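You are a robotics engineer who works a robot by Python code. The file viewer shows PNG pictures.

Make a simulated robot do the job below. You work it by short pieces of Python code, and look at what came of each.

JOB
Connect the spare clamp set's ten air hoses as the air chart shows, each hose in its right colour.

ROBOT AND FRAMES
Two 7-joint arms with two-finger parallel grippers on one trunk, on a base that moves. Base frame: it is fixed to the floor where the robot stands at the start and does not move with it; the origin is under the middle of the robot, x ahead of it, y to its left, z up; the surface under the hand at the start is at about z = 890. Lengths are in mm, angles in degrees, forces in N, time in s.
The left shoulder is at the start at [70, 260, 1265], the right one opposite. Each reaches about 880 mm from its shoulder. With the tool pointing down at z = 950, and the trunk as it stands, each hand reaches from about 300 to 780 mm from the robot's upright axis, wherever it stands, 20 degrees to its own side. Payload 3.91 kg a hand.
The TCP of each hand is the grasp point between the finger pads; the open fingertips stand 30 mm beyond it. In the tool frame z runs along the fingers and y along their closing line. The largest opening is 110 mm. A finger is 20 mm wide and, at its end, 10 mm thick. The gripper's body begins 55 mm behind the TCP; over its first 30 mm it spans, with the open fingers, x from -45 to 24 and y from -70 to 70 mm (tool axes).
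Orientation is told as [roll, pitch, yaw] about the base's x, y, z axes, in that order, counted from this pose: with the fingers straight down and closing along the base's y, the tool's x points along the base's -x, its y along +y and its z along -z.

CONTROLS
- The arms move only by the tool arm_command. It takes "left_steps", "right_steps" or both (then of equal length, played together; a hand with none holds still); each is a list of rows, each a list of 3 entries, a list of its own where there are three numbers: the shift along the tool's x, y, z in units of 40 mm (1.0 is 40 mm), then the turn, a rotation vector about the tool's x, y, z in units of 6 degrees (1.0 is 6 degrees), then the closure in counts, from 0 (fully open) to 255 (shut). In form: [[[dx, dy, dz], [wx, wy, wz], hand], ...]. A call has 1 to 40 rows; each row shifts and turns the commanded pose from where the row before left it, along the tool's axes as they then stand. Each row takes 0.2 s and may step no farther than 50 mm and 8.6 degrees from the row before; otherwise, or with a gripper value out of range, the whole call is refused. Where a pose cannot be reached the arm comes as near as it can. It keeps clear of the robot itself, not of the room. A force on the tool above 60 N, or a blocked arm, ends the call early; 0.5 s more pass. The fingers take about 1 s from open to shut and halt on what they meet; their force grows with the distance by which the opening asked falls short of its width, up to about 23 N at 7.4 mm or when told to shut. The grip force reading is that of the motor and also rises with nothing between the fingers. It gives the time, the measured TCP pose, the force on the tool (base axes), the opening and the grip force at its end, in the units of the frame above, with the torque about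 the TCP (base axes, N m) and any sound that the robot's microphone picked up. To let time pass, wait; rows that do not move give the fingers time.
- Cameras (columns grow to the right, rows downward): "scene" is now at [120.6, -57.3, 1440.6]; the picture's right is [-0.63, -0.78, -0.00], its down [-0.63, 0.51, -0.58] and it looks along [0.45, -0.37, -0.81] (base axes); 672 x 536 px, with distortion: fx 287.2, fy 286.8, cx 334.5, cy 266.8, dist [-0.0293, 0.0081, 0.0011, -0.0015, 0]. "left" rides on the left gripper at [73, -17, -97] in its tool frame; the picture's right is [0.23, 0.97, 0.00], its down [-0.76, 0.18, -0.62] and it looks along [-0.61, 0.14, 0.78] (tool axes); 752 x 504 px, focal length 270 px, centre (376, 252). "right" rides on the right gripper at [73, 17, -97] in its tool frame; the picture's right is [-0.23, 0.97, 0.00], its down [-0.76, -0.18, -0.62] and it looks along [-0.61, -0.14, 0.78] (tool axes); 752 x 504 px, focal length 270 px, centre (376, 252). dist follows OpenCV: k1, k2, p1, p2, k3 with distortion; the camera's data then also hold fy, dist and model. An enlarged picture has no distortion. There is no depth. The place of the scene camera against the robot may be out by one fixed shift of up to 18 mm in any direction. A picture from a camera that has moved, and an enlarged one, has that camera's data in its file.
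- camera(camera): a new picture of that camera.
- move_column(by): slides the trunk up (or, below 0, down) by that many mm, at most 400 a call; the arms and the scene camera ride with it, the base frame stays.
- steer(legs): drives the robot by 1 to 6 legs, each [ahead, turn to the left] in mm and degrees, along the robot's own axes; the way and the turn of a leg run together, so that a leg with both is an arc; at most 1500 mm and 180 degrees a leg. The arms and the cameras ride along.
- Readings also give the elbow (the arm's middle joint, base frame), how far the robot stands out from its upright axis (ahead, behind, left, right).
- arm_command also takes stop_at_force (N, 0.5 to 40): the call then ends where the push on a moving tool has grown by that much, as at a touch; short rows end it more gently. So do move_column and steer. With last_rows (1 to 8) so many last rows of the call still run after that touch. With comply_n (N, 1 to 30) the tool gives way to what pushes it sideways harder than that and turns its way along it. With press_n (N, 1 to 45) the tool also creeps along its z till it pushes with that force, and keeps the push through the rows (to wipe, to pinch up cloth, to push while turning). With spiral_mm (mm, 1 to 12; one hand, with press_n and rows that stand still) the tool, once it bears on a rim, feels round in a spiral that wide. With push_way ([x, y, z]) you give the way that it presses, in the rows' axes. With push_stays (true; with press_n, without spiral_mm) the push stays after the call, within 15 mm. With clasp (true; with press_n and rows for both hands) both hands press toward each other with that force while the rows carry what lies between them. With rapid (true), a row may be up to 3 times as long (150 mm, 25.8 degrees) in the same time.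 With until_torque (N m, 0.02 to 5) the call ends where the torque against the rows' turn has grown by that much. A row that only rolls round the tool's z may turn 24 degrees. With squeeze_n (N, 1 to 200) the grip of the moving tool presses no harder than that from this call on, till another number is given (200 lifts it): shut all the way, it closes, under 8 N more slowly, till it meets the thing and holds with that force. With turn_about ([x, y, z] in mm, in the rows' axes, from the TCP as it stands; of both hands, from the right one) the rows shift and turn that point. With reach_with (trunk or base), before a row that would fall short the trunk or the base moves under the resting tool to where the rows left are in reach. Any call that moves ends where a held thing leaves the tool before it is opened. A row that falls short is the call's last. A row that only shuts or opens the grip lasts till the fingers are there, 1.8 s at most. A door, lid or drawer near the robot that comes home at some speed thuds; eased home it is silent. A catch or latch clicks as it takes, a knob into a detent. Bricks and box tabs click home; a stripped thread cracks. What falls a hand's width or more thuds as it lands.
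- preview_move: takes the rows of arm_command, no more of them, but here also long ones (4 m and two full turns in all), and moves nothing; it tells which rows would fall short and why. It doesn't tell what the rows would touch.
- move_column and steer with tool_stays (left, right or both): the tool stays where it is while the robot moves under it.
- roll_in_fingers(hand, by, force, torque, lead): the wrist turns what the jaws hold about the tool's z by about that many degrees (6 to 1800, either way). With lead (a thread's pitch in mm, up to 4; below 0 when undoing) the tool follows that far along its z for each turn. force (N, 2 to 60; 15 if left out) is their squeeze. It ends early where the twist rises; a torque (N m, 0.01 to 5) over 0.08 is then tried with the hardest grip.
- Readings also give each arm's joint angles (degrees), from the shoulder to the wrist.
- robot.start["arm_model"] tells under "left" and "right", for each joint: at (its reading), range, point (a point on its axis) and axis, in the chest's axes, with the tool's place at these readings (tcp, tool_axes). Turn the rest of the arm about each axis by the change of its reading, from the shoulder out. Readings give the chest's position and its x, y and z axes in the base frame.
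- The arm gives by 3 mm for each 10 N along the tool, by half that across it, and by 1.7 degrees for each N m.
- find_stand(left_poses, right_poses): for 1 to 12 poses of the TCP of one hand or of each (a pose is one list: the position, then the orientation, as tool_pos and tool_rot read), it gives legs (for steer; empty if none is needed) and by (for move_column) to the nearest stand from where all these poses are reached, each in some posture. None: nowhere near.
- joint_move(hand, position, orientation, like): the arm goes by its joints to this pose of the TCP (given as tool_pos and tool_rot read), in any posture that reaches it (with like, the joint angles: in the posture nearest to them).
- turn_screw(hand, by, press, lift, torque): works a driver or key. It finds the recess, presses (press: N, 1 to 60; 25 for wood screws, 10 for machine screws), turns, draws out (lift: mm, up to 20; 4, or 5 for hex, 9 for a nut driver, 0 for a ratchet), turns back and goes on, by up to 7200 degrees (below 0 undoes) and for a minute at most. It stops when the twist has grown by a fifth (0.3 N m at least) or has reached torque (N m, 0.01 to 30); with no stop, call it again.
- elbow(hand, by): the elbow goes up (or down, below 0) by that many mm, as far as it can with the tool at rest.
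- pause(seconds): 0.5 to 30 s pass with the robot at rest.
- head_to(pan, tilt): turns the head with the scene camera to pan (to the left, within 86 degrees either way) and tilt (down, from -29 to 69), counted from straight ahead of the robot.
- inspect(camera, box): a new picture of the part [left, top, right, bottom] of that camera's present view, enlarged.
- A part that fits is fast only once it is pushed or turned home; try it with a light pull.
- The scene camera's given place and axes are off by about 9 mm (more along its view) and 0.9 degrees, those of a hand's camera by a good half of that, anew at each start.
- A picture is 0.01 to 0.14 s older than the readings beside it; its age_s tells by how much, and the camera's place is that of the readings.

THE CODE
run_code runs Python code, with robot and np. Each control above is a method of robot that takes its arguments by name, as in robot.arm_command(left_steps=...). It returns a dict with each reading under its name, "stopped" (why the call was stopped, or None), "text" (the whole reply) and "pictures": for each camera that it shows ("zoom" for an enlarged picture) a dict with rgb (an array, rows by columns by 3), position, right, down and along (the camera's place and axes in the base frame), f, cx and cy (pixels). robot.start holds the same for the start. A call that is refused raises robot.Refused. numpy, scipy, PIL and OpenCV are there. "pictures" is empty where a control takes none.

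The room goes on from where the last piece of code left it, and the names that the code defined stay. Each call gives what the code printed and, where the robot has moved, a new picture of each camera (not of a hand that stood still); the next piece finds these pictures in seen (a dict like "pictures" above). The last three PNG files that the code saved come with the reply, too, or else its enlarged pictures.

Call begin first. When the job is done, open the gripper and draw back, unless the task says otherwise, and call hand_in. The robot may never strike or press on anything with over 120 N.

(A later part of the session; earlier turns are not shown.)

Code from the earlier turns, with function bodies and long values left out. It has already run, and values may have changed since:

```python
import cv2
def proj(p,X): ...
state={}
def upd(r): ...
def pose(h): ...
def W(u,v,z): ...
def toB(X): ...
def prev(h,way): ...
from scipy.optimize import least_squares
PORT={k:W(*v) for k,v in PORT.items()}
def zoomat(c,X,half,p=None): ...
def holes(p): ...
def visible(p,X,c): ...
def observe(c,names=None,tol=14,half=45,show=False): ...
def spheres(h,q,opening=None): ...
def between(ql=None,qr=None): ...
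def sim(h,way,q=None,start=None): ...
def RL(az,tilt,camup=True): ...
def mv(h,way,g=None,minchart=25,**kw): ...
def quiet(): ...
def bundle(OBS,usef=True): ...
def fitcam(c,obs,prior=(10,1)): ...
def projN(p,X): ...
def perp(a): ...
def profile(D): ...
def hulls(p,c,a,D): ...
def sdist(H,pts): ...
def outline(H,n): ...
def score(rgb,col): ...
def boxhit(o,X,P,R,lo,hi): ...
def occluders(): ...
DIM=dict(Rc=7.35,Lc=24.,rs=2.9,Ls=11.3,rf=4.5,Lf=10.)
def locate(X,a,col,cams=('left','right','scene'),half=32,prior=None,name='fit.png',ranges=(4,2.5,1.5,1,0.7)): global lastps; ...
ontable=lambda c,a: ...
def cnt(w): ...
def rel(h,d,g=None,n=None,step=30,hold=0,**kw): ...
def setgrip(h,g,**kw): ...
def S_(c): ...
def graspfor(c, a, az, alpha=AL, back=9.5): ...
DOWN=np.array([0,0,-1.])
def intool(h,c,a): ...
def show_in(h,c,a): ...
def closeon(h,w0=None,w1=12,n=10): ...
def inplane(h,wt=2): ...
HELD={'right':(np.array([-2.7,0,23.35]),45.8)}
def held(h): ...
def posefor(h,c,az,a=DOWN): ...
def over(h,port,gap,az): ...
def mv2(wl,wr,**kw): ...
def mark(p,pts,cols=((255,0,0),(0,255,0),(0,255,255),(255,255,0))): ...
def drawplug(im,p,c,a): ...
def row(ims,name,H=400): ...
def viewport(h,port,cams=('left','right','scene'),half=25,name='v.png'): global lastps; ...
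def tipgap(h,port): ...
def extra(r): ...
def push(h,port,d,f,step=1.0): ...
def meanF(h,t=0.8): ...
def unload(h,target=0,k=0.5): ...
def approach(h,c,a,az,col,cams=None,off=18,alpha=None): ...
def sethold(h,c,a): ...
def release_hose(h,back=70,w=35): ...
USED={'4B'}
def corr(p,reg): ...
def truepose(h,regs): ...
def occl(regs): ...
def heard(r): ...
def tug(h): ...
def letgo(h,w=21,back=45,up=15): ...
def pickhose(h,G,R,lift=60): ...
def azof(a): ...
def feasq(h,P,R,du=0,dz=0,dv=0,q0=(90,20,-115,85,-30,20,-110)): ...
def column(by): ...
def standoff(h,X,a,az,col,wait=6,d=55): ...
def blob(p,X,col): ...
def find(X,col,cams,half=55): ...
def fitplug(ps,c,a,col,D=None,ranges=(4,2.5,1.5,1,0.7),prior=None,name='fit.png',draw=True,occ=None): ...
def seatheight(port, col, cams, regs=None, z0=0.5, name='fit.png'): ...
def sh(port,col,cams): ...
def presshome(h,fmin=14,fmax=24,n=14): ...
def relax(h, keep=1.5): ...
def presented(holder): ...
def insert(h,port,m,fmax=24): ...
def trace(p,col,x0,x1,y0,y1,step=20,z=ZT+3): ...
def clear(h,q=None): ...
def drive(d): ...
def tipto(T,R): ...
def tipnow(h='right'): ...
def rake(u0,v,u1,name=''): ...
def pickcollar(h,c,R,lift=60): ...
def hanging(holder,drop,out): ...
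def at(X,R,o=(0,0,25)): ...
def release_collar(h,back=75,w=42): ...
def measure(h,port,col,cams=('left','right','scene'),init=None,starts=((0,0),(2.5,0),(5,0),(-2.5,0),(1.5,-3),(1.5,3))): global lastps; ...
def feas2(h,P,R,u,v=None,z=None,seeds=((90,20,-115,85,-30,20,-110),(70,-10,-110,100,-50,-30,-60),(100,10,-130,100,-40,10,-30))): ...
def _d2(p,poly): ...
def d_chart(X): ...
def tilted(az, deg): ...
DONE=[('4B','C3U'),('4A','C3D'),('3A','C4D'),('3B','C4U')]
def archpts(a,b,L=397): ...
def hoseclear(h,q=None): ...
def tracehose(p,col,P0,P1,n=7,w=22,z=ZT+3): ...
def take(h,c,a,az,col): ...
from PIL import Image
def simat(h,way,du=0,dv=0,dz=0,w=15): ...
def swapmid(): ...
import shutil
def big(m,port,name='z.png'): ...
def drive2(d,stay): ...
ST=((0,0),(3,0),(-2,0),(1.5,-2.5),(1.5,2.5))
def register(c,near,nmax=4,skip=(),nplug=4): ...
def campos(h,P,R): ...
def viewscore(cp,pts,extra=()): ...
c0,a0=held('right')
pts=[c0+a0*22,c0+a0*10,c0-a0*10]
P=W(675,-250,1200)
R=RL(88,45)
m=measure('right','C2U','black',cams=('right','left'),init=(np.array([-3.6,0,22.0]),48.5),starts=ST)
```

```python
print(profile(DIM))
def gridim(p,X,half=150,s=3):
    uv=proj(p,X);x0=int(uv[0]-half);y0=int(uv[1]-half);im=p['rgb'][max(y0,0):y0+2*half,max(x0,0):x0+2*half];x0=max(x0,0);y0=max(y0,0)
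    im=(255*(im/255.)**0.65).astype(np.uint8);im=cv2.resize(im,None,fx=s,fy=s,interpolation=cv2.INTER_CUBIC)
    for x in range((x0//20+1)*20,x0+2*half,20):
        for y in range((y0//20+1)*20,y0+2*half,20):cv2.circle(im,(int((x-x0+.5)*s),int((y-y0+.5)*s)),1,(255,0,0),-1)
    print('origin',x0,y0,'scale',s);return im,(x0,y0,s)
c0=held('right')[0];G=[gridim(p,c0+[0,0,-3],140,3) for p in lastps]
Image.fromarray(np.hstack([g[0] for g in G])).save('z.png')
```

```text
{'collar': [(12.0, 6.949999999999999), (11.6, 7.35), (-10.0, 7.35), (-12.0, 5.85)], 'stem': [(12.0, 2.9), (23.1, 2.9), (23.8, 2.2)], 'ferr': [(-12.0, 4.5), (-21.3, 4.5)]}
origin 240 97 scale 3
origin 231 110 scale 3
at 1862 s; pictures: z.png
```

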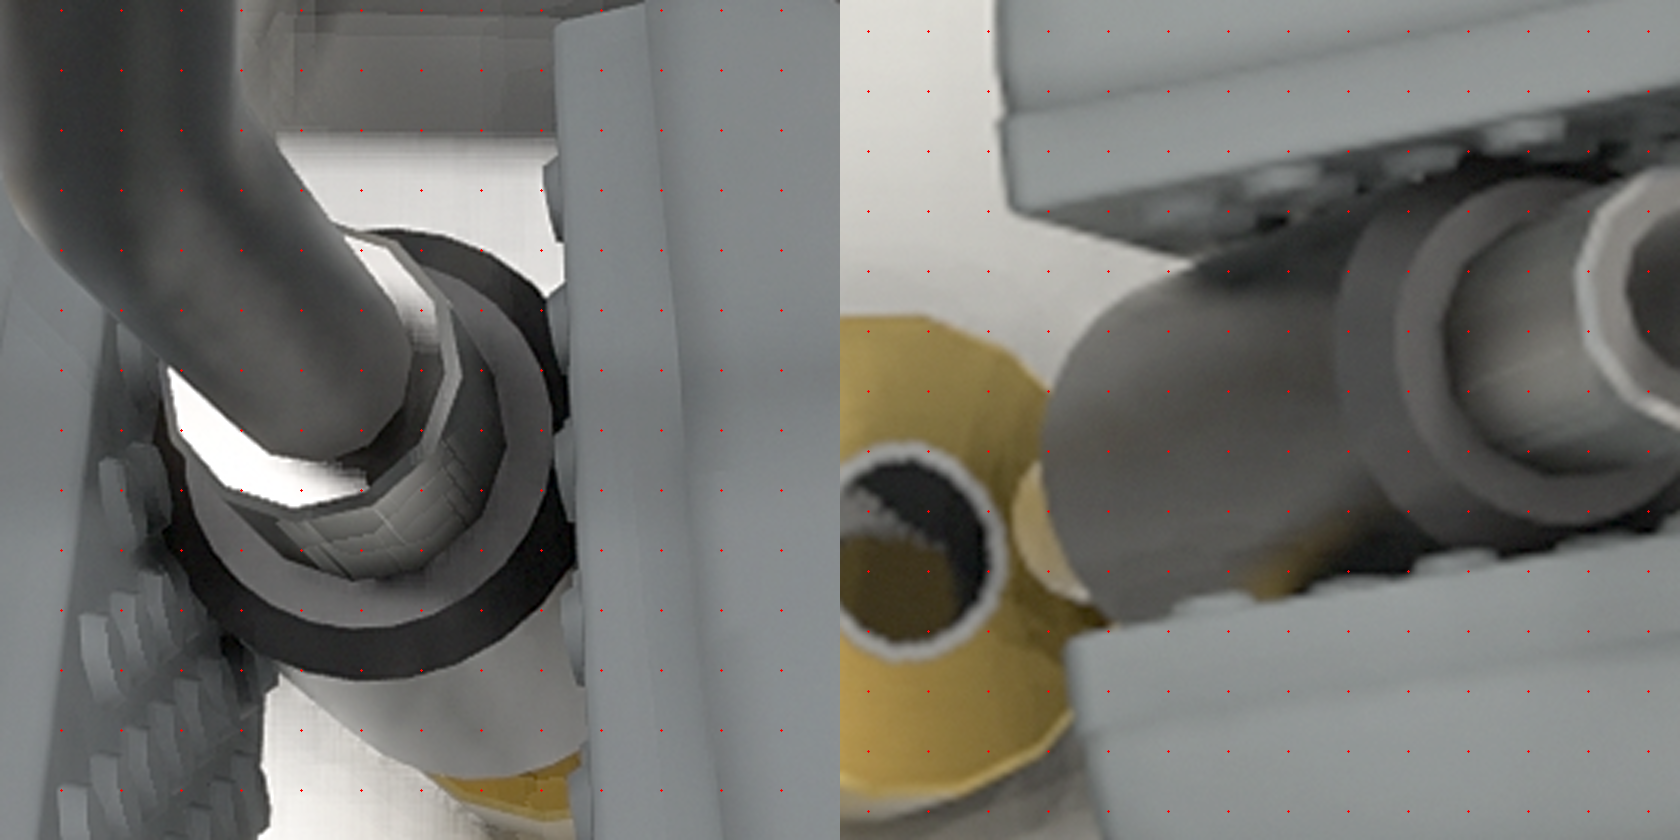

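```python
def manual(h,port,clicks,G,ps,c0,a0,xoff=840):
    t=np.linspace(0,2*np.pi,240);e1,e2=perp(a0)
    def unpack(x):
        a=a0+(x[3]*e1+x[4]*e2)/15;return c0+x[:3],a/np.linalg.norm(a)
    def res(x):
        c,a=unpack(x);f1,f2=perp(a);ring=np.outer(np.cos(t),f1)+np.outer(np.sin(t),f2);r=[]
        for i,(s,rad),pts in clicks:
            x0,y0,sc=G[i][1];Q=np.array([[(px-xoff*i)/sc+x0-.5,py/sc+y0-.5] for px,py in pts]);p=ps[i]
            uv=projN(p,c+s*a+rad*ring);k=p['f']/((c-p['position'])@p['along'])
            idx=cv2.convexHull(uv.astype(np.float32),returnPoints=False)[:,0];r.append(sdist(uv[idx],Q)/k)
        return np.concatenate(r+[x*0.01])
    s=least_squares(res,np.zeros(5),loss='soft_l1',f_scale=0.2,jac='3-point');c,a=unpack(s.x);P,R=pose(h)
    o=R.T@(c-P);d=R.T@a;al=np.degrees(np.arctan2(-d[0],d[2]));tip=c+a*(12+DIM['Ls'])
    print('rms',np.sqrt(np.mean(s.fun**2)).round(2),'in tool',o,'alpha',round(al,1),'side',round(np.degrees(np.arcsin(d[1])),1),'tip-port',toB(tip-PORT[port]),'axis',np.degrees(toB(a)[:2]))
    return dict(c=c,a=a,tip=tip,o=o,al=al)
CH,TF,FB,BT,SE=(-10,7.35),(-12,5.85),(-12,4.5),(11.6,7.35),(23.1,2.9)
clicks=[(0,CH,[(175,560),(230,632),(300,672),(370,680),(450,668),(520,628),(570,565),(430,232),(490,252),(535,285)]),
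(0,TF,[(190,490),(230,575),(290,615),(370,628),(450,607),(520,548),(550,470),(545,390),(510,320),(460,280)]),
(0,FB,[(300,567),(355,578),(420,570),(470,530),(505,450),(498,385)]),(0,BT,[(430,772),(490,778),(540,768),(580,750)]),
(1,CH,[(1345,275),(1335,340),(1345,420),(1380,490),(1420,530),(1385,210)]),
(1,TF,[(1440,225),(1405,285),(1395,350),(1410,420),(1460,485),(1520,515),(1580,523),(1640,505),(1500,185)]),
(1,FB,[(1470,265),(1442,320),(1450,400),(1490,455),(1550,475)]),(1,BT,[(1110,315),(1060,370),(1042,440),(1052,530),(1085,590)]),
(1,SE,[(1030,470),(1013,510),(1025,565),(1060,590)])]
m=manual('right','C2U',clicks,G,lastps,*held('right'));big(m,'C2U')
```

```text
rms 0.14 in tool [-7.   -0.15 22.47] alpha 45.6 side -0.0 tip-port [-3.1  -0.08  8.06] axis [0.54 0.08]
at 1862 s; pictures: z.png
```

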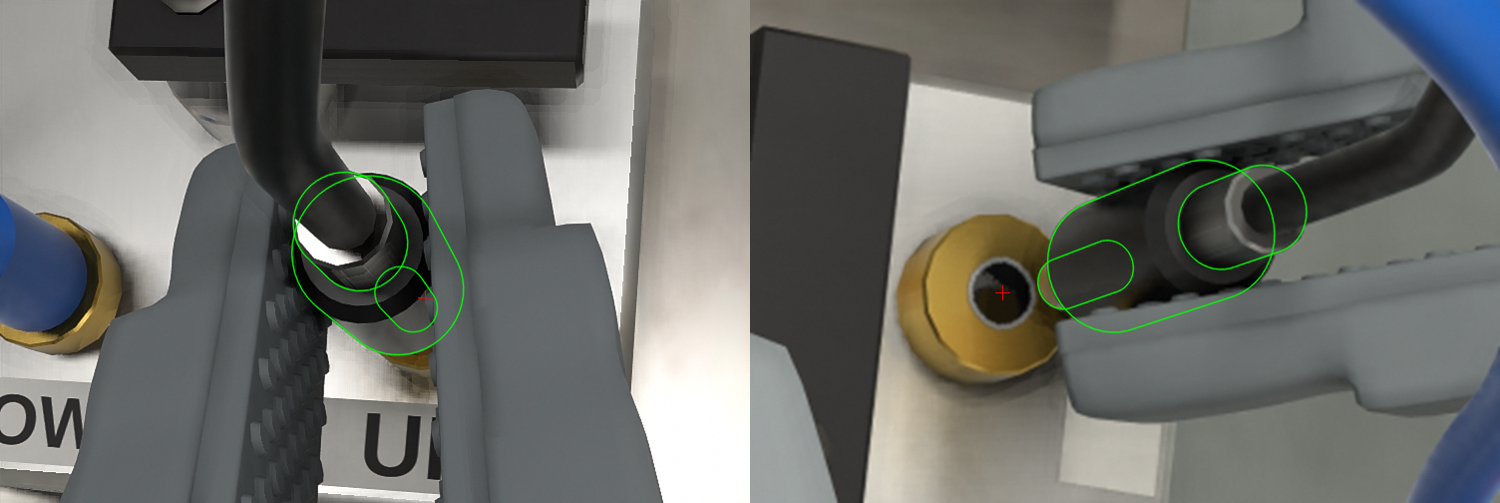

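```python
ok=insert('right','C2U',m);print(ok)
z=zoomat('left',PORT['C2U']+[0,0,15],35);z2=zoomat('right',PORT['C2U']+[0,0,15],35);row([z['rgb'],z2['rgb']],'z.png',500)
```

```text
depth:force ['3.3:0.7', '5.6:3.0', '6.6:2.9', '7.5:5.1', '8.2:8.8', '9.9:11.5', '13.0:9.1 snap', '14.2:13.1', '14.3:17.5']
  rest [ 0.17 -0.06  0.57]
True
at 1881 s; pictures: scene, right, z.png
```

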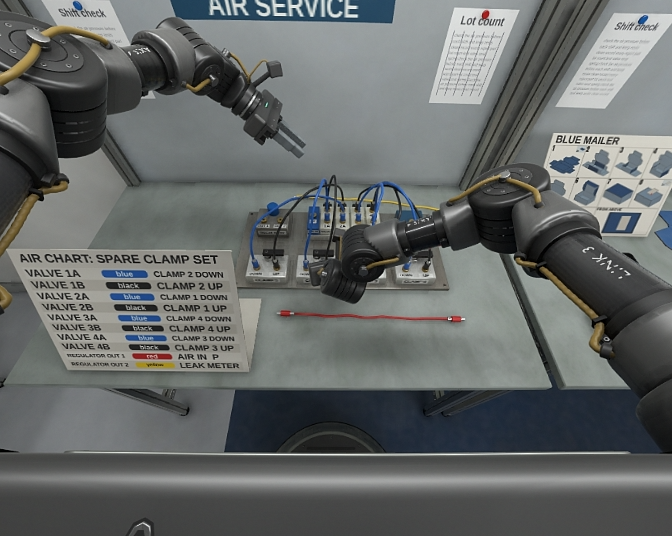

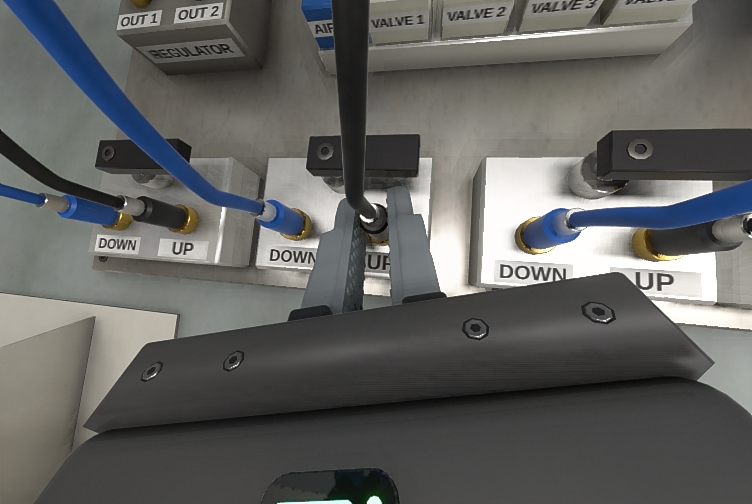

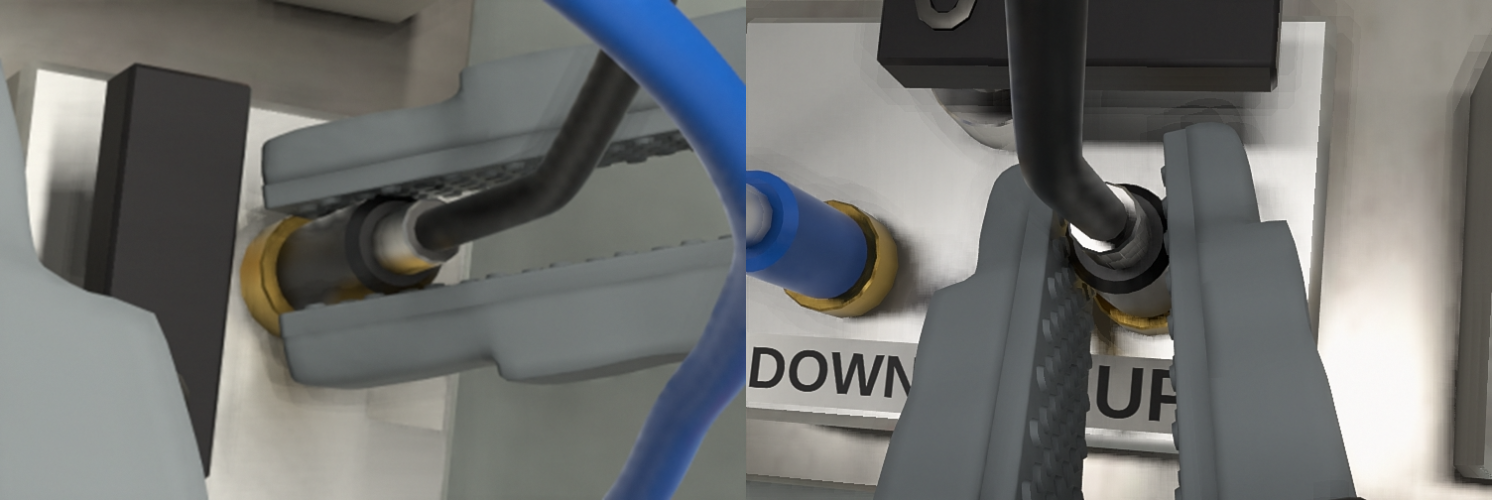

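```python
P,R=pose('right');print(prev('right',[(P-R[:,2]*45+[0,0,10],R)]))
r=letgo('right',w=21,up=10);USED.add('C2U');DONE.append(('1B','C2U'))
P,R=pose('right')
r=mv('right',[(W(455,-350,1050),RL(-155,46))],step=12,hold=1);print(hoseclear('right'))
print('C2U',sh('C2U','black',('right','left')));shutil.copy('fit.png','fit1.png')
print('1B',sh('1B','black',('left','right')))
```

```text
every row is in reach
right w 21.3 []
right [ 452.44 -350.56 1050.3 ] q [  81.   10. -111.  113.  -54.  -61.  -26.] pred [  82.   10. -112.  113.  -52.  -60.  -26.] {'chart': 140, 'wall': 438, 'low': 1026} btw 208 F [-0.5, 0.0, 0.1]
{'4B': 102, '4A': 59, '3A': 130, '3B': 170, '2A': 149, '2B': 129, '1A': 73, '1B': 52}
C2U (np.float64(0.5), [(71, 77), (60, 90)])
1B (np.float64(1.11), [(27, 37), (0, 0)])
at 1886 s; pictures: scene, right, fit1.png, fit.png
```

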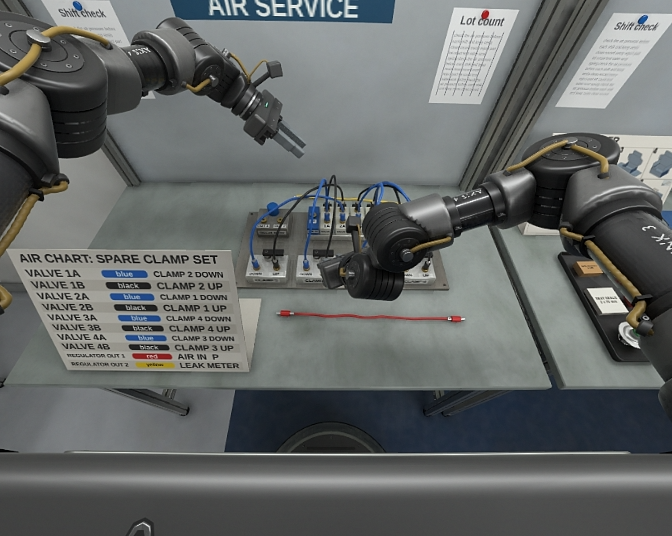

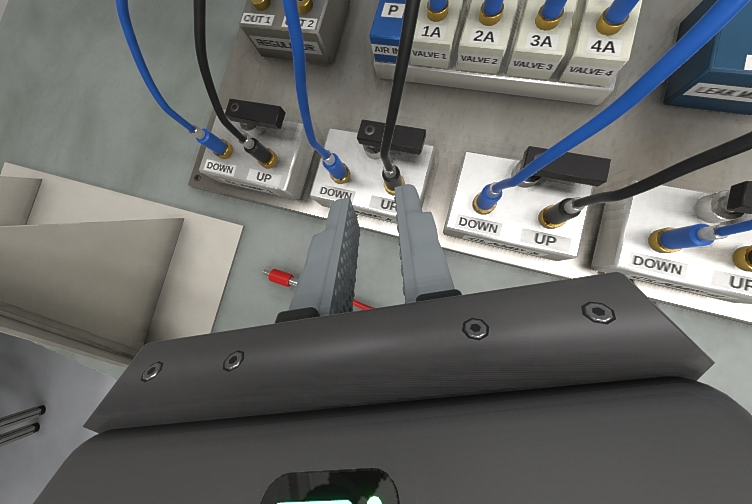

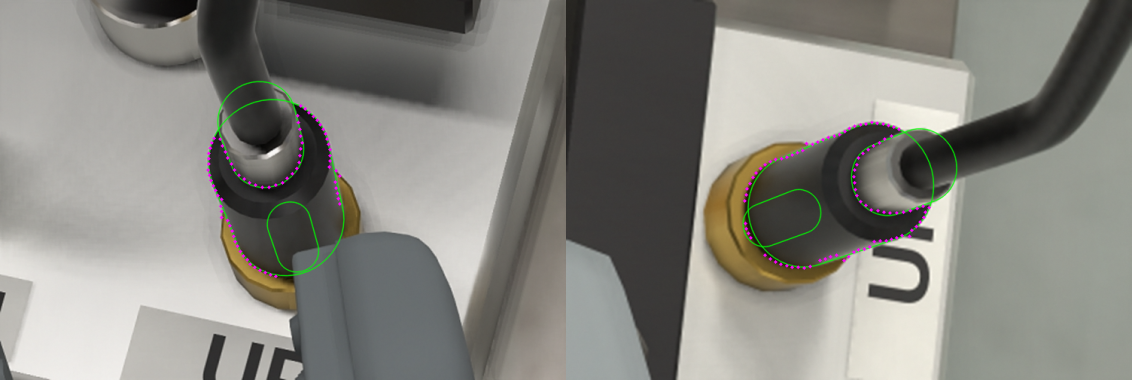

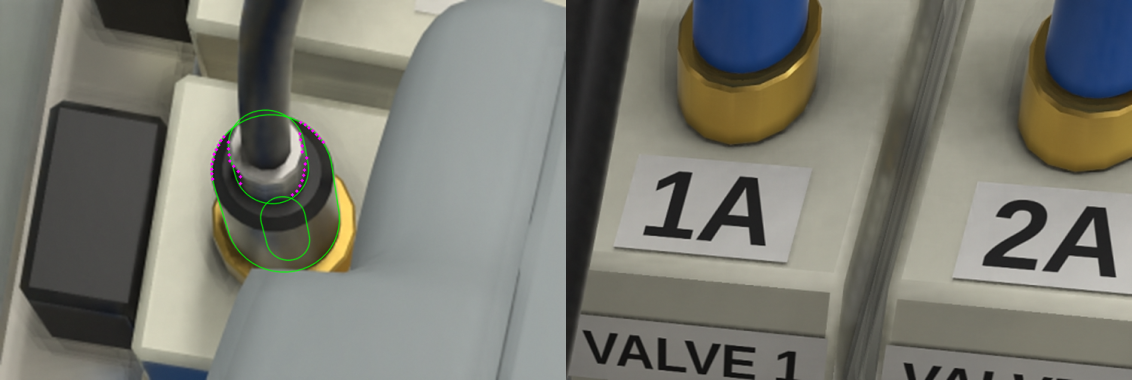

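```python
r=mv('left',[(W(620,-150,1280),RL(88,48)),(W(500,-130,1340),RL(90,48))],g=cnt(42),hold=1)
way=[(W(420,-420,1130),RL(-130,30)),(W(395,-625,1080),RL(-95,5)),(W(395,-625,975),RL(-90,0))]
print(sim('right',way),sim('right',way+[(W(395,-625,910),RL(-90,0))]))
r=mv('right',way,g=cnt(25),step=20,hold=2)
c_,a_,inl=locate(W(392,-671,886),W(0,-1,0),'red',cams=('right','scene'),prior=ontable);print(toB(c_),toB(a_),inl)
z=zoomat('right',W(395,-600,882),90);z2=zoomat('scene',W(395,-600,882),120)
for p in(z,z2):print(np.round([toB(x) for x in tracehose(p,'red',W(395,-640,882),W(395,-560,882),n=5,w=22)],1))
```

```text
left [ 498.82 -129.41 1338.2 ] q [ 121.   50. -116.   99.  -36.   45. -107.] pred [ 120.   49. -115.   98.  -37.   45. -107.] {'chart': 161, 'wall': 349, 'low': 1314} btw 237 F [-0.3, -0.3, 0.3]
(array([  88.,   37., -123.,  110.,  -58.,  -13., -110.]), np.float64(0.0), {'chart': 171, 'wall': 448, 'low': 944, 'other': 238}) (array([  80.,   34., -124.,  101.,  -51.,  -15., -116.]), np.float64(0.0), {'chart': 171, 'wall': 448, 'low': 879, 'other': 238})
right [ 395.06 -626.8   977.1 ] q [  88.   37. -122.  109.  -58.  -12. -111.] pred [  88.   37. -123.  110.  -58.  -13. -110.] {'chart': 363, 'wall': 452, 'low': 946} btw 404 F [0.4, 0.3, 0.5]
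[ 391.01 -664.41  886.12] [-0.02 -1.    0.  ] [(83, 83), (36, 56)]
[[ 391.  -640.   881.7]
 [ 391.5 -620.   881.7]
 [ 392.5 -600.   881.7]
 [ 392.5 -580.   881.7]
 [ 392.  -560.   881.7]]
[[ 393.8 -640.   881.7]
 [ 394.  -620.   881.7]
 [ 394.2 -600.   881.7]
 [ 393.8 -580.   881.7]
 [ 392.8 -560.   881.7]]
at 1894 s; pictures: scene, right, left, fit.png
```

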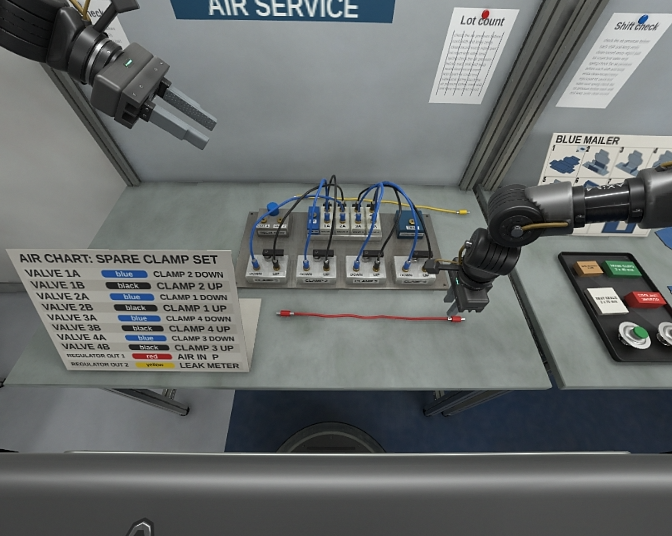

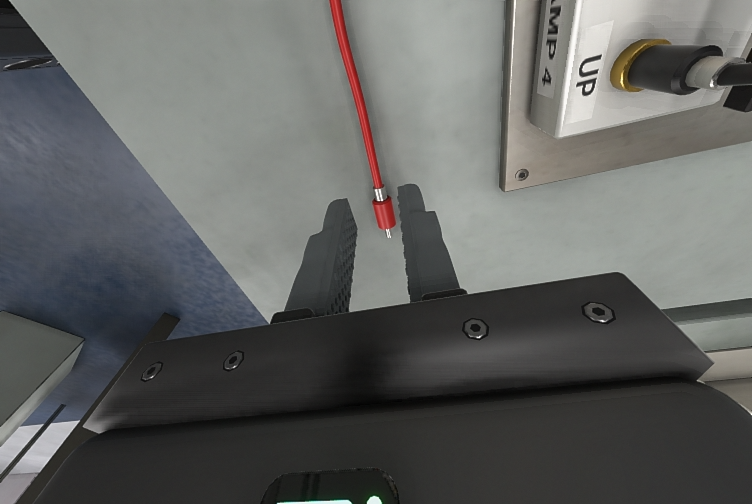

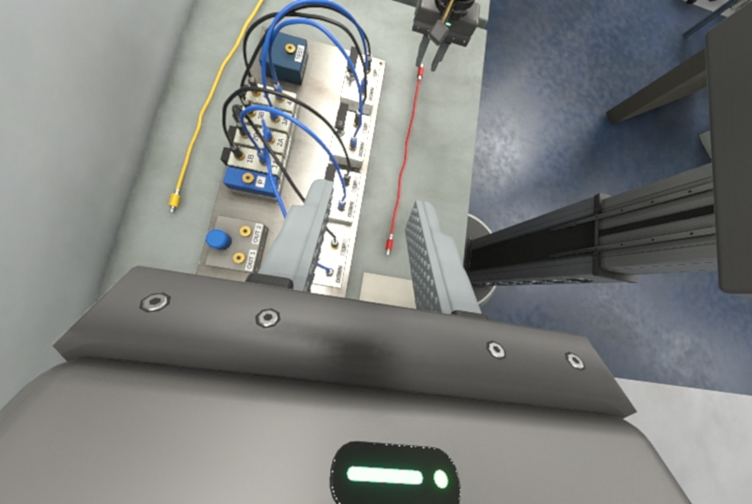

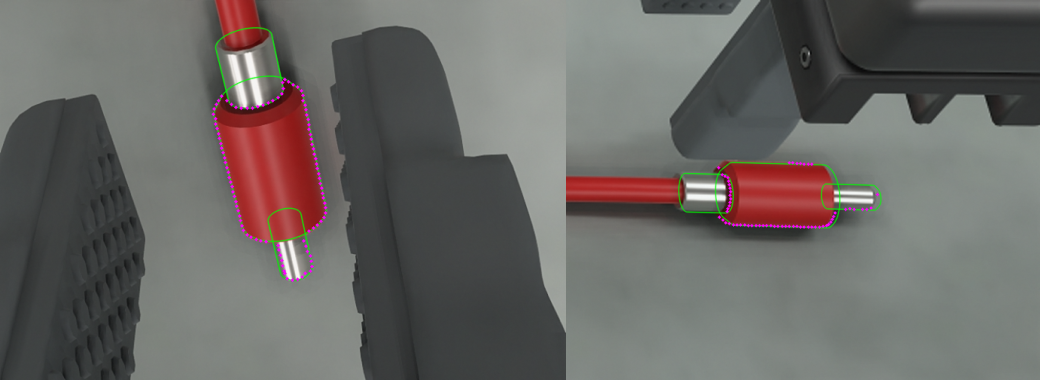

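```python
ok=pickhose('right',W(391.6,-617.5,882),RL(-90,0));print(ok)
if ok:
    r=mv('right',[at(W(390,-590,1080),RL(-90,8)),at(W(390,-520,1220),RL(-91,22)),at(W(400,-460,1350),RL(-92,34)),at(W(450,-440,1505),RL(-92,38))],step=15,astep=3,hold=2)
    upd(robot.pause(seconds=5));print(state['right_gripper_width'])
```

```text
STOPPED stopped in row 7 (right hand): the force on the tool changed by as much as was asked; the commanded pose now lies on the row's line, as far along as the tool got
touch z 909.1 [0.2, -0.4, 0.4]
w 5.6
w 5.6 []
True
right [ 449.75 -453.29 1525.6 ] q [134.  32. -95.  91. -62.  50. -92.] pred [134.  32. -95.  91. -62.  51. -92.] {'chart': 437, 'wall': 401, 'low': 1338} btw 309 F [0.4, 0.0, -0.9]
5.6
at 1917 s; pictures: scene, right
```

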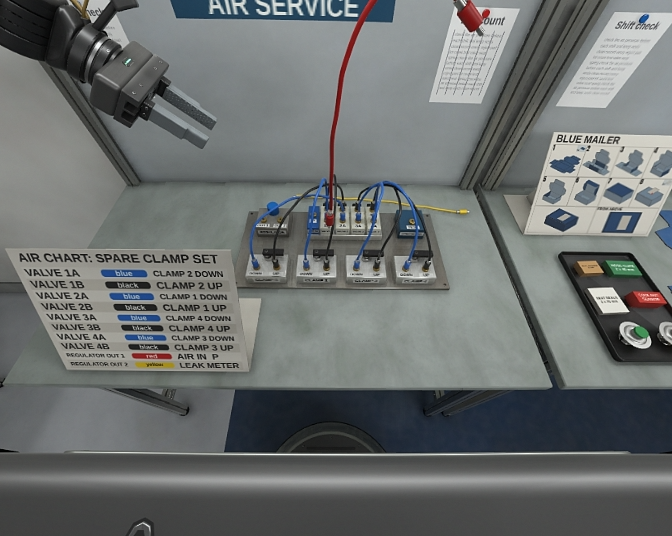

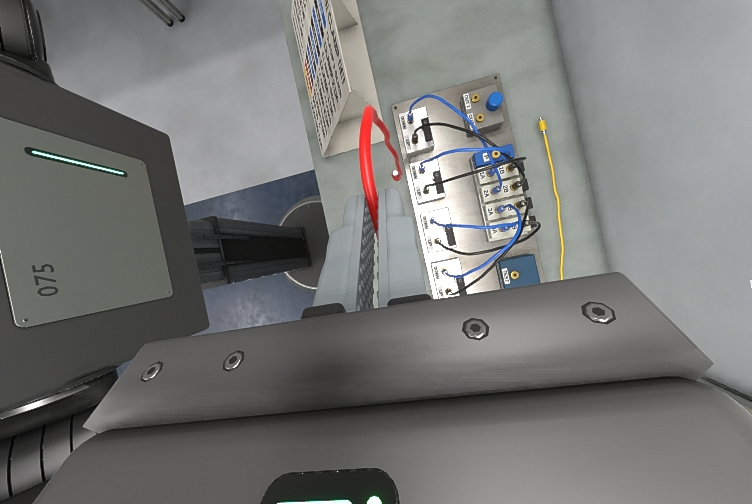

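```python
X=find(W(450,-335,1180),'red',('left','scene'),half=50)
```

```text
blob [ 445.39 -336.38 1161.1 ] [2.2 2.2]
at 1923 s; pictures: 2689_zoom.png, 2691_zoom.png
```

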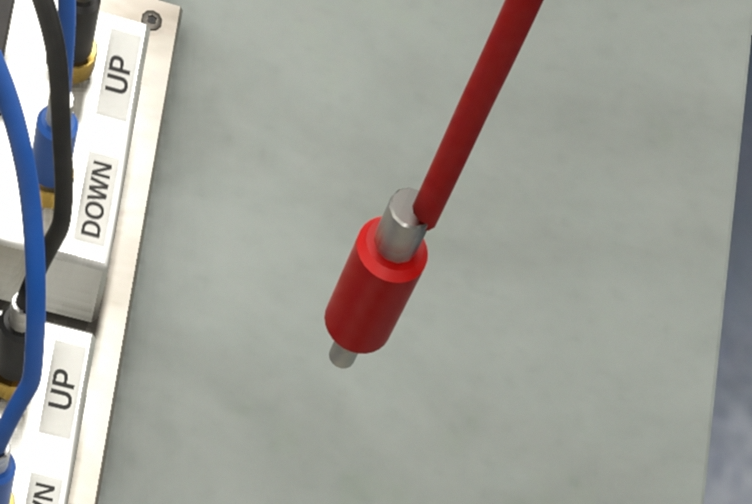

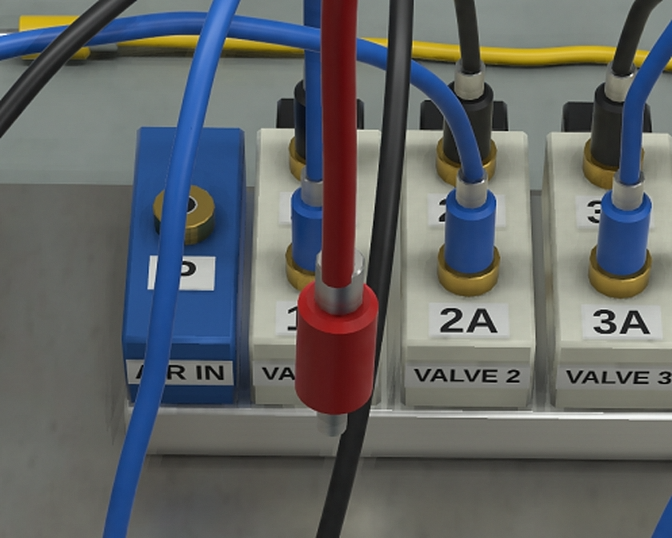

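```python
r=mv('right',[at(W(470,-400,1560),RL(-92,38))],step=10,hold=2)
r=drive(218)
r=mv('left',[(W(700,-190,1255),RL(90,52))],g=cnt(42),hold=1)
upd(robot.pause(seconds=30))
X=find(W(688,-296,1215),'red',('left','scene'),half=50)+[0,0,4]
# knob of the regulator
z=zoomat('left',W(705,-162,950),50);z2=zoomat('scene',W(705,-162,950),50);kn=[z,z2]
row([mark(p,[W(715,-162,965),PORT['O1'],PORT['O2']]) for p in kn],'z.png',500)
```

```text
right [ 469.17 -416.17 1580.7 ] q [ 139.   21. -100.   74.  -64.   59.  -97.] pred [ 139.   21. -100.   74.  -64.   59.  -97.] {'chart': 461, 'wall': 380, 'low': 1336} btw 282 F [0.6, 0.6, -0.8]
stand [ 170.5  -347.26 1396.4 ] heading 0.1460603402107168 min clear 131 None []
left [ 698.4  -190.34 1258.2 ] q [ 108.   48. -113.  106.  -27.   31. -104.] pred [ 108.   48. -114.  106.  -26.   31. -104.] {'chart': 219, 'wall': 149, 'low': 1235} btw 271 F [-1.4, -0.3, -0.1]
blob [ 683.34 -295.43 1222.89] [1.5 1.5]
at 1969 s; pictures: scene, right, left, z.png
```

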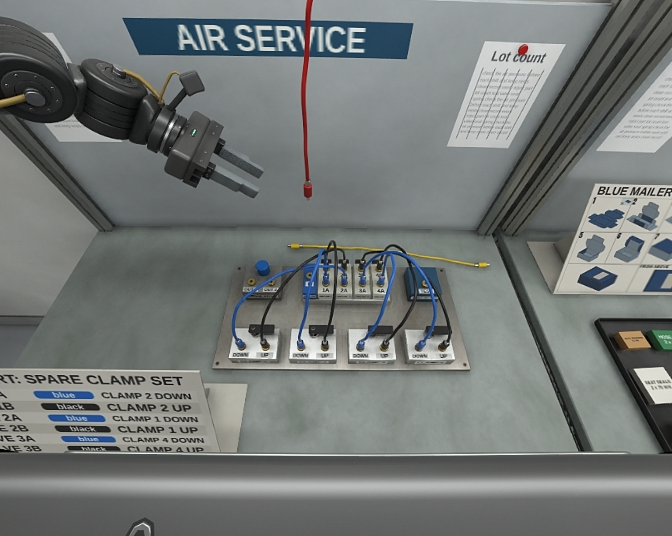

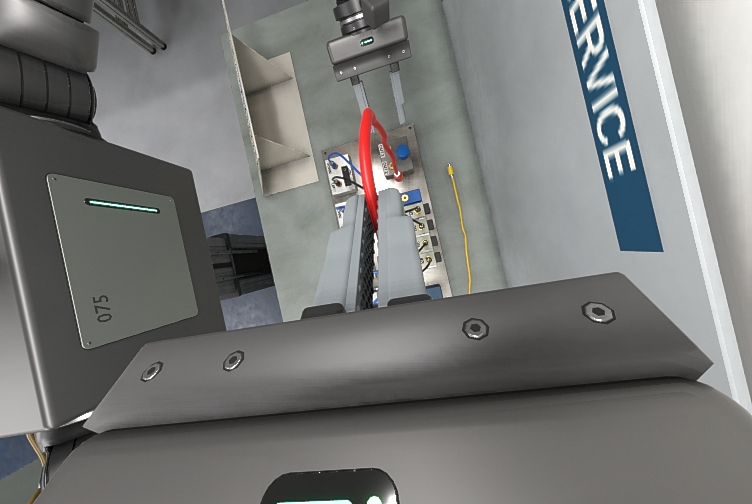

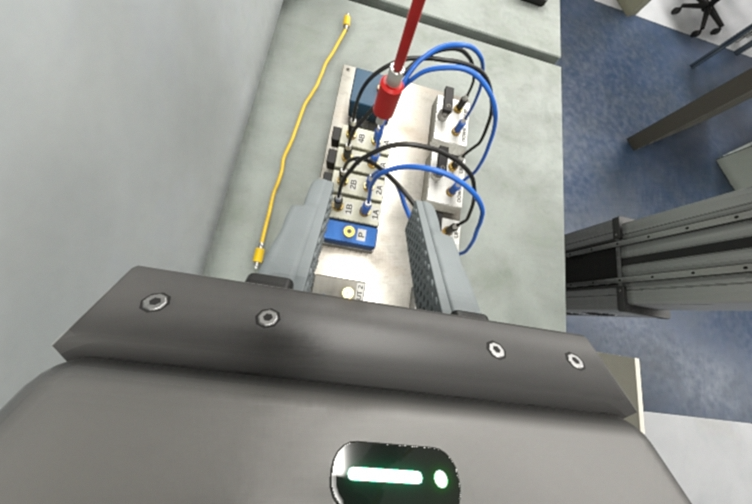

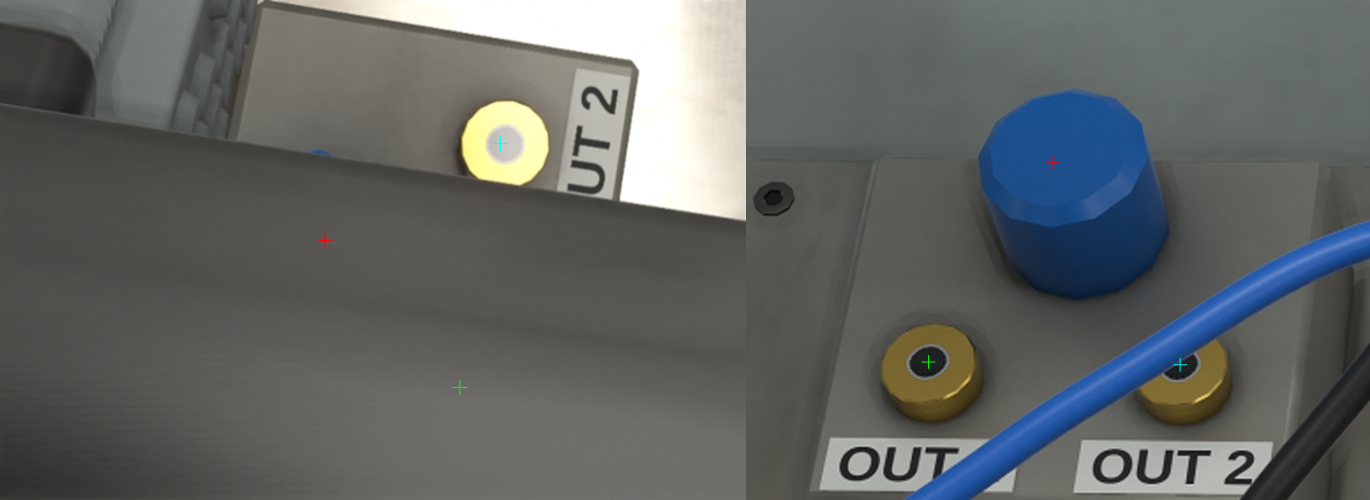

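```python
c_,a_=standoff('left',X,DOWN,88,'red',wait=15)
```

```text
left [ 685.61 -224.11 1254.1 ] q [ 110.   42. -114.  109.  -30.   27. -101.] pred [ 110.   42. -113.  109.  -30.   27. -101.] {'chart': 217, 'wall': 158, 'low': 1229} btw 232 F [-0.4, 0.4, 0.5]
[ 691.81 -296.21 1224.58] [ 0.    0.04 -1.  ] [(75, 87), (83, 84)]
at 1986 s; pictures: scene, left, fit.png
```

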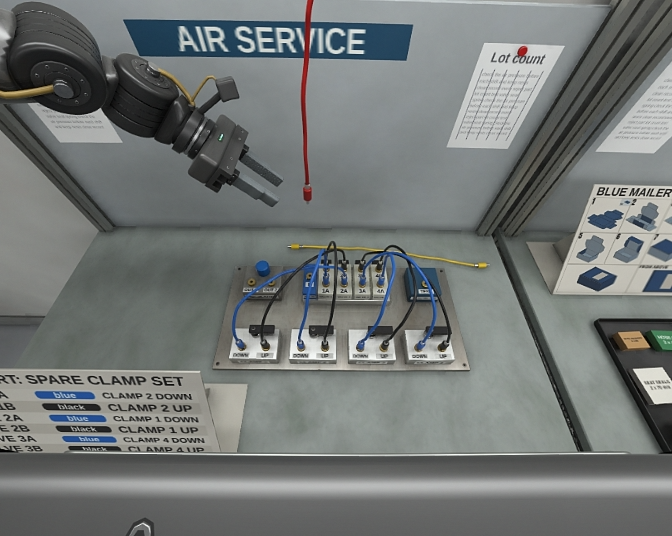

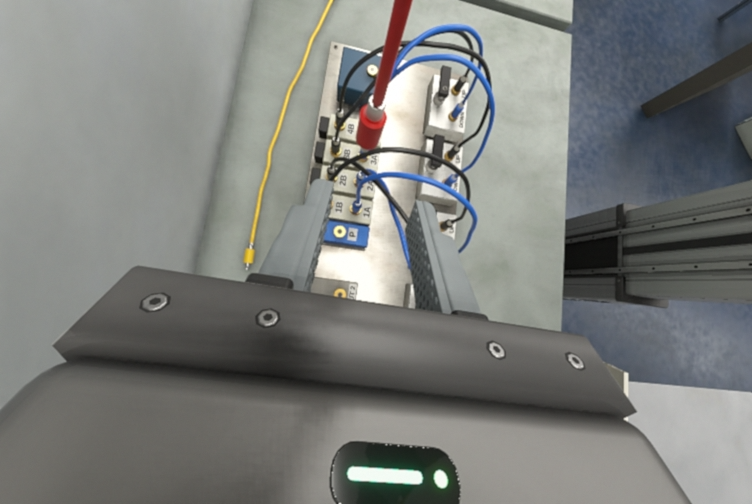

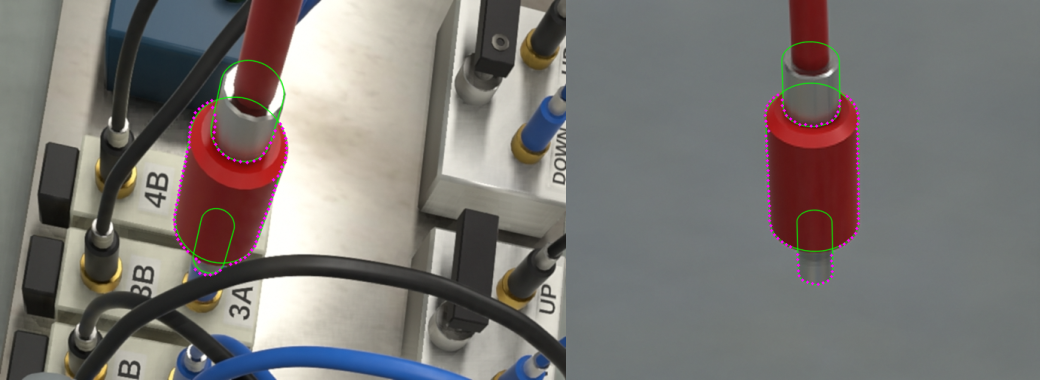

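```python
upd(robot.pause(seconds=25))
cs=[]
for i in range(3):
    c_,a_,inl=locate(c_,a_,'red',cams=('left','scene'),half=30,ranges=(5,2.5,1.5,1,0.7));print(toB(c_),toB(a_),inl);cs.append(c_);upd(robot.pause(seconds=0.7))
if np.ptp(cs,axis=0).max()<2.5:
    ok=take('left',np.mean(cs,0),a_,88,'red');print(ok,HELD['left'])
```

```text
[ 691.79 -296.23 1224.65] [ 0.01  0.04 -1.  ] [(76, 87), (83, 84)]
[ 691.87 -296.21 1224.63] [ 0.01  0.04 -1.  ] [(76, 87), (83, 84)]
[ 691.82 -296.21 1224.62] [ 0.01  0.04 -1.  ] [(77, 87), (83, 84)]
[ 691.84 -296.25 1225.18] [ 0.02  0.03 -1.  ] [(60, 98), (47, 49)]
in tool [-2.25  0.07 23.82] alpha 45.0 side -1.1
held (array([-2.25,  0.  , 23.82]), 45.00115913445174)
left w 13.6 gf 23.0
True (array([-2.25,  0.  , 23.82]), 45.00115913445174)
at 2019 s; pictures: scene, left, fit.png
```

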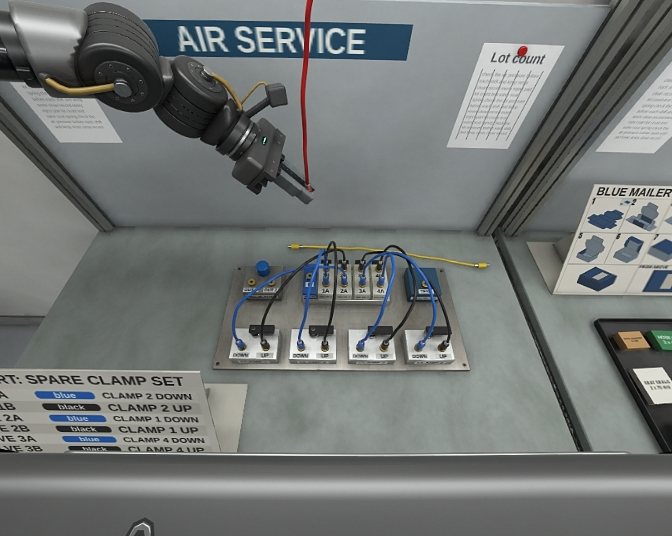

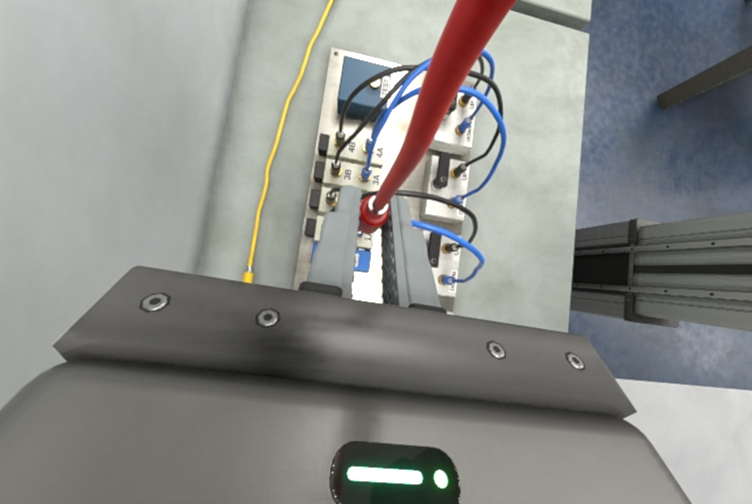

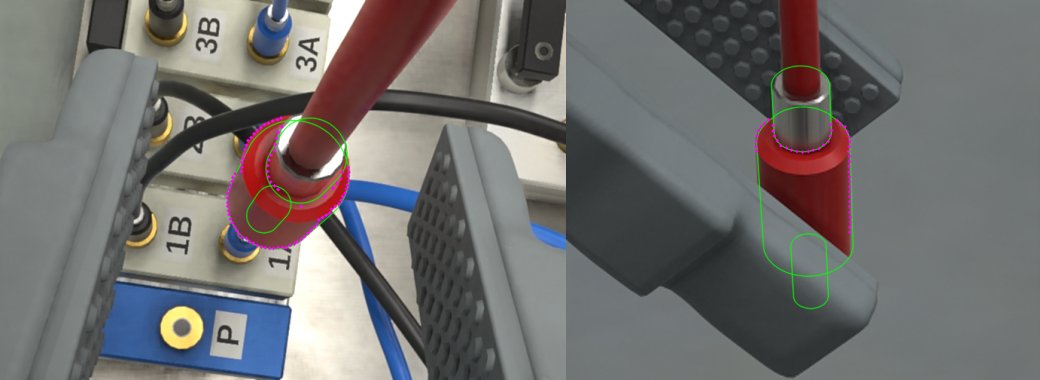

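```python
for az in(100,110,120,130):
    q,e,mn=sim('left',[posefor('left',W(685,-180,1150),(az+88)/2),over('left','O1',80,az),over('left','O1',-12,az)]);print(az,q,e,mn,min(hoseclear('left',q).values()))
wr=[at(W(690,-360,1450),RL(-92,40)),at(W(690,-310,1320),RL(-92,44)),at(W(700,-295,1240),RL(-92,48))]
q,e,mn=sim('right',wr);print(q,e,mn,hoseclear('right',q))
```

```text
100 [  78.   47. -124.   93.  -11.   16. -123.] 0.0 {'chart': 109, 'wall': 157, 'low': 946, 'other': 231} 87
110 [  77.   49. -123.   98.   -8.    6. -117.] 0.0 {'chart': 93, 'wall': 158, 'low': 946, 'other': 231} 78
120 [  75.   51. -122.  103.   -4.   -5. -111.] 0.0 {'chart': 76, 'wall': 160, 'low': 946, 'other': 231} 69
130 [  73.   51. -122.  108.   -1.  -17. -106.] 0.0 {'chart': 62, 'wall': 161, 'low': 946, 'other': 232} 48
[ 98.  23. -95. 101. -38.  12. -92.] 0.1 {'chart': 293, 'wall': 150, 'low': 1232, 'other': -7} {'4B': 162, '4A': 142, '3A': 163, '3B': 198, '2A': 164, '2B': 150, '1A': 121, '1B': 126}
at 2019 s; pictures: none, as the robot has not moved
```

```python
wl=[posefor('left',W(686,-200,1170),100),posefor('left',W(683,-145,1070),114),over('left','O1',40,118)]
r=mv2(wl,wr,step=12,astep=3,hold=1)
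r=mv2([over('left','O1',30,118)],[at(W(690,-300,1215),RL(-92,48))],step=6,astep=3,hold=3)
kn=[zoomat(c,W(712,-158,955),45) for c in('left','right','scene')]
row([mark(p,[W(719,-162,963),PORT['O1'],PORT['O2']]) for p in kn],'z.png',450)
```

```text
left [ 674.24 -124.41 1023.8 ] q [  82.   53. -122.  109.  -10.   -5. -109.] {'chart': 105, 'wall': 199, 'low': 998} F [0.0, -0.3, -0.9] w 13.6
right [ 699.86 -313.88 1256.8 ] q [ 98.  23. -96. 101. -38.  12. -92.] {'chart': 293, 'wall': 149, 'low': 1231} F [0.3, -0.7, 0.6] w 5.6
btw 183
left [ 676.61 -122.52 1011.4 ] q [  81.   53. -122.  108.   -9.   -5. -109.] {'chart': 101, 'wall': 198, 'low': 987} F [-0.2, -0.2, 0.0] w 13.6
right [ 690.05 -319.54 1232.  ] q [ 96.  25. -97. 104. -36.   9. -93.] {'chart': 281, 'wall': 159, 'low': 1208} F [-0.1, -0.5, -0.2] w 5.6
btw 182
at 2027 s; pictures: scene, right, left, z.png
```

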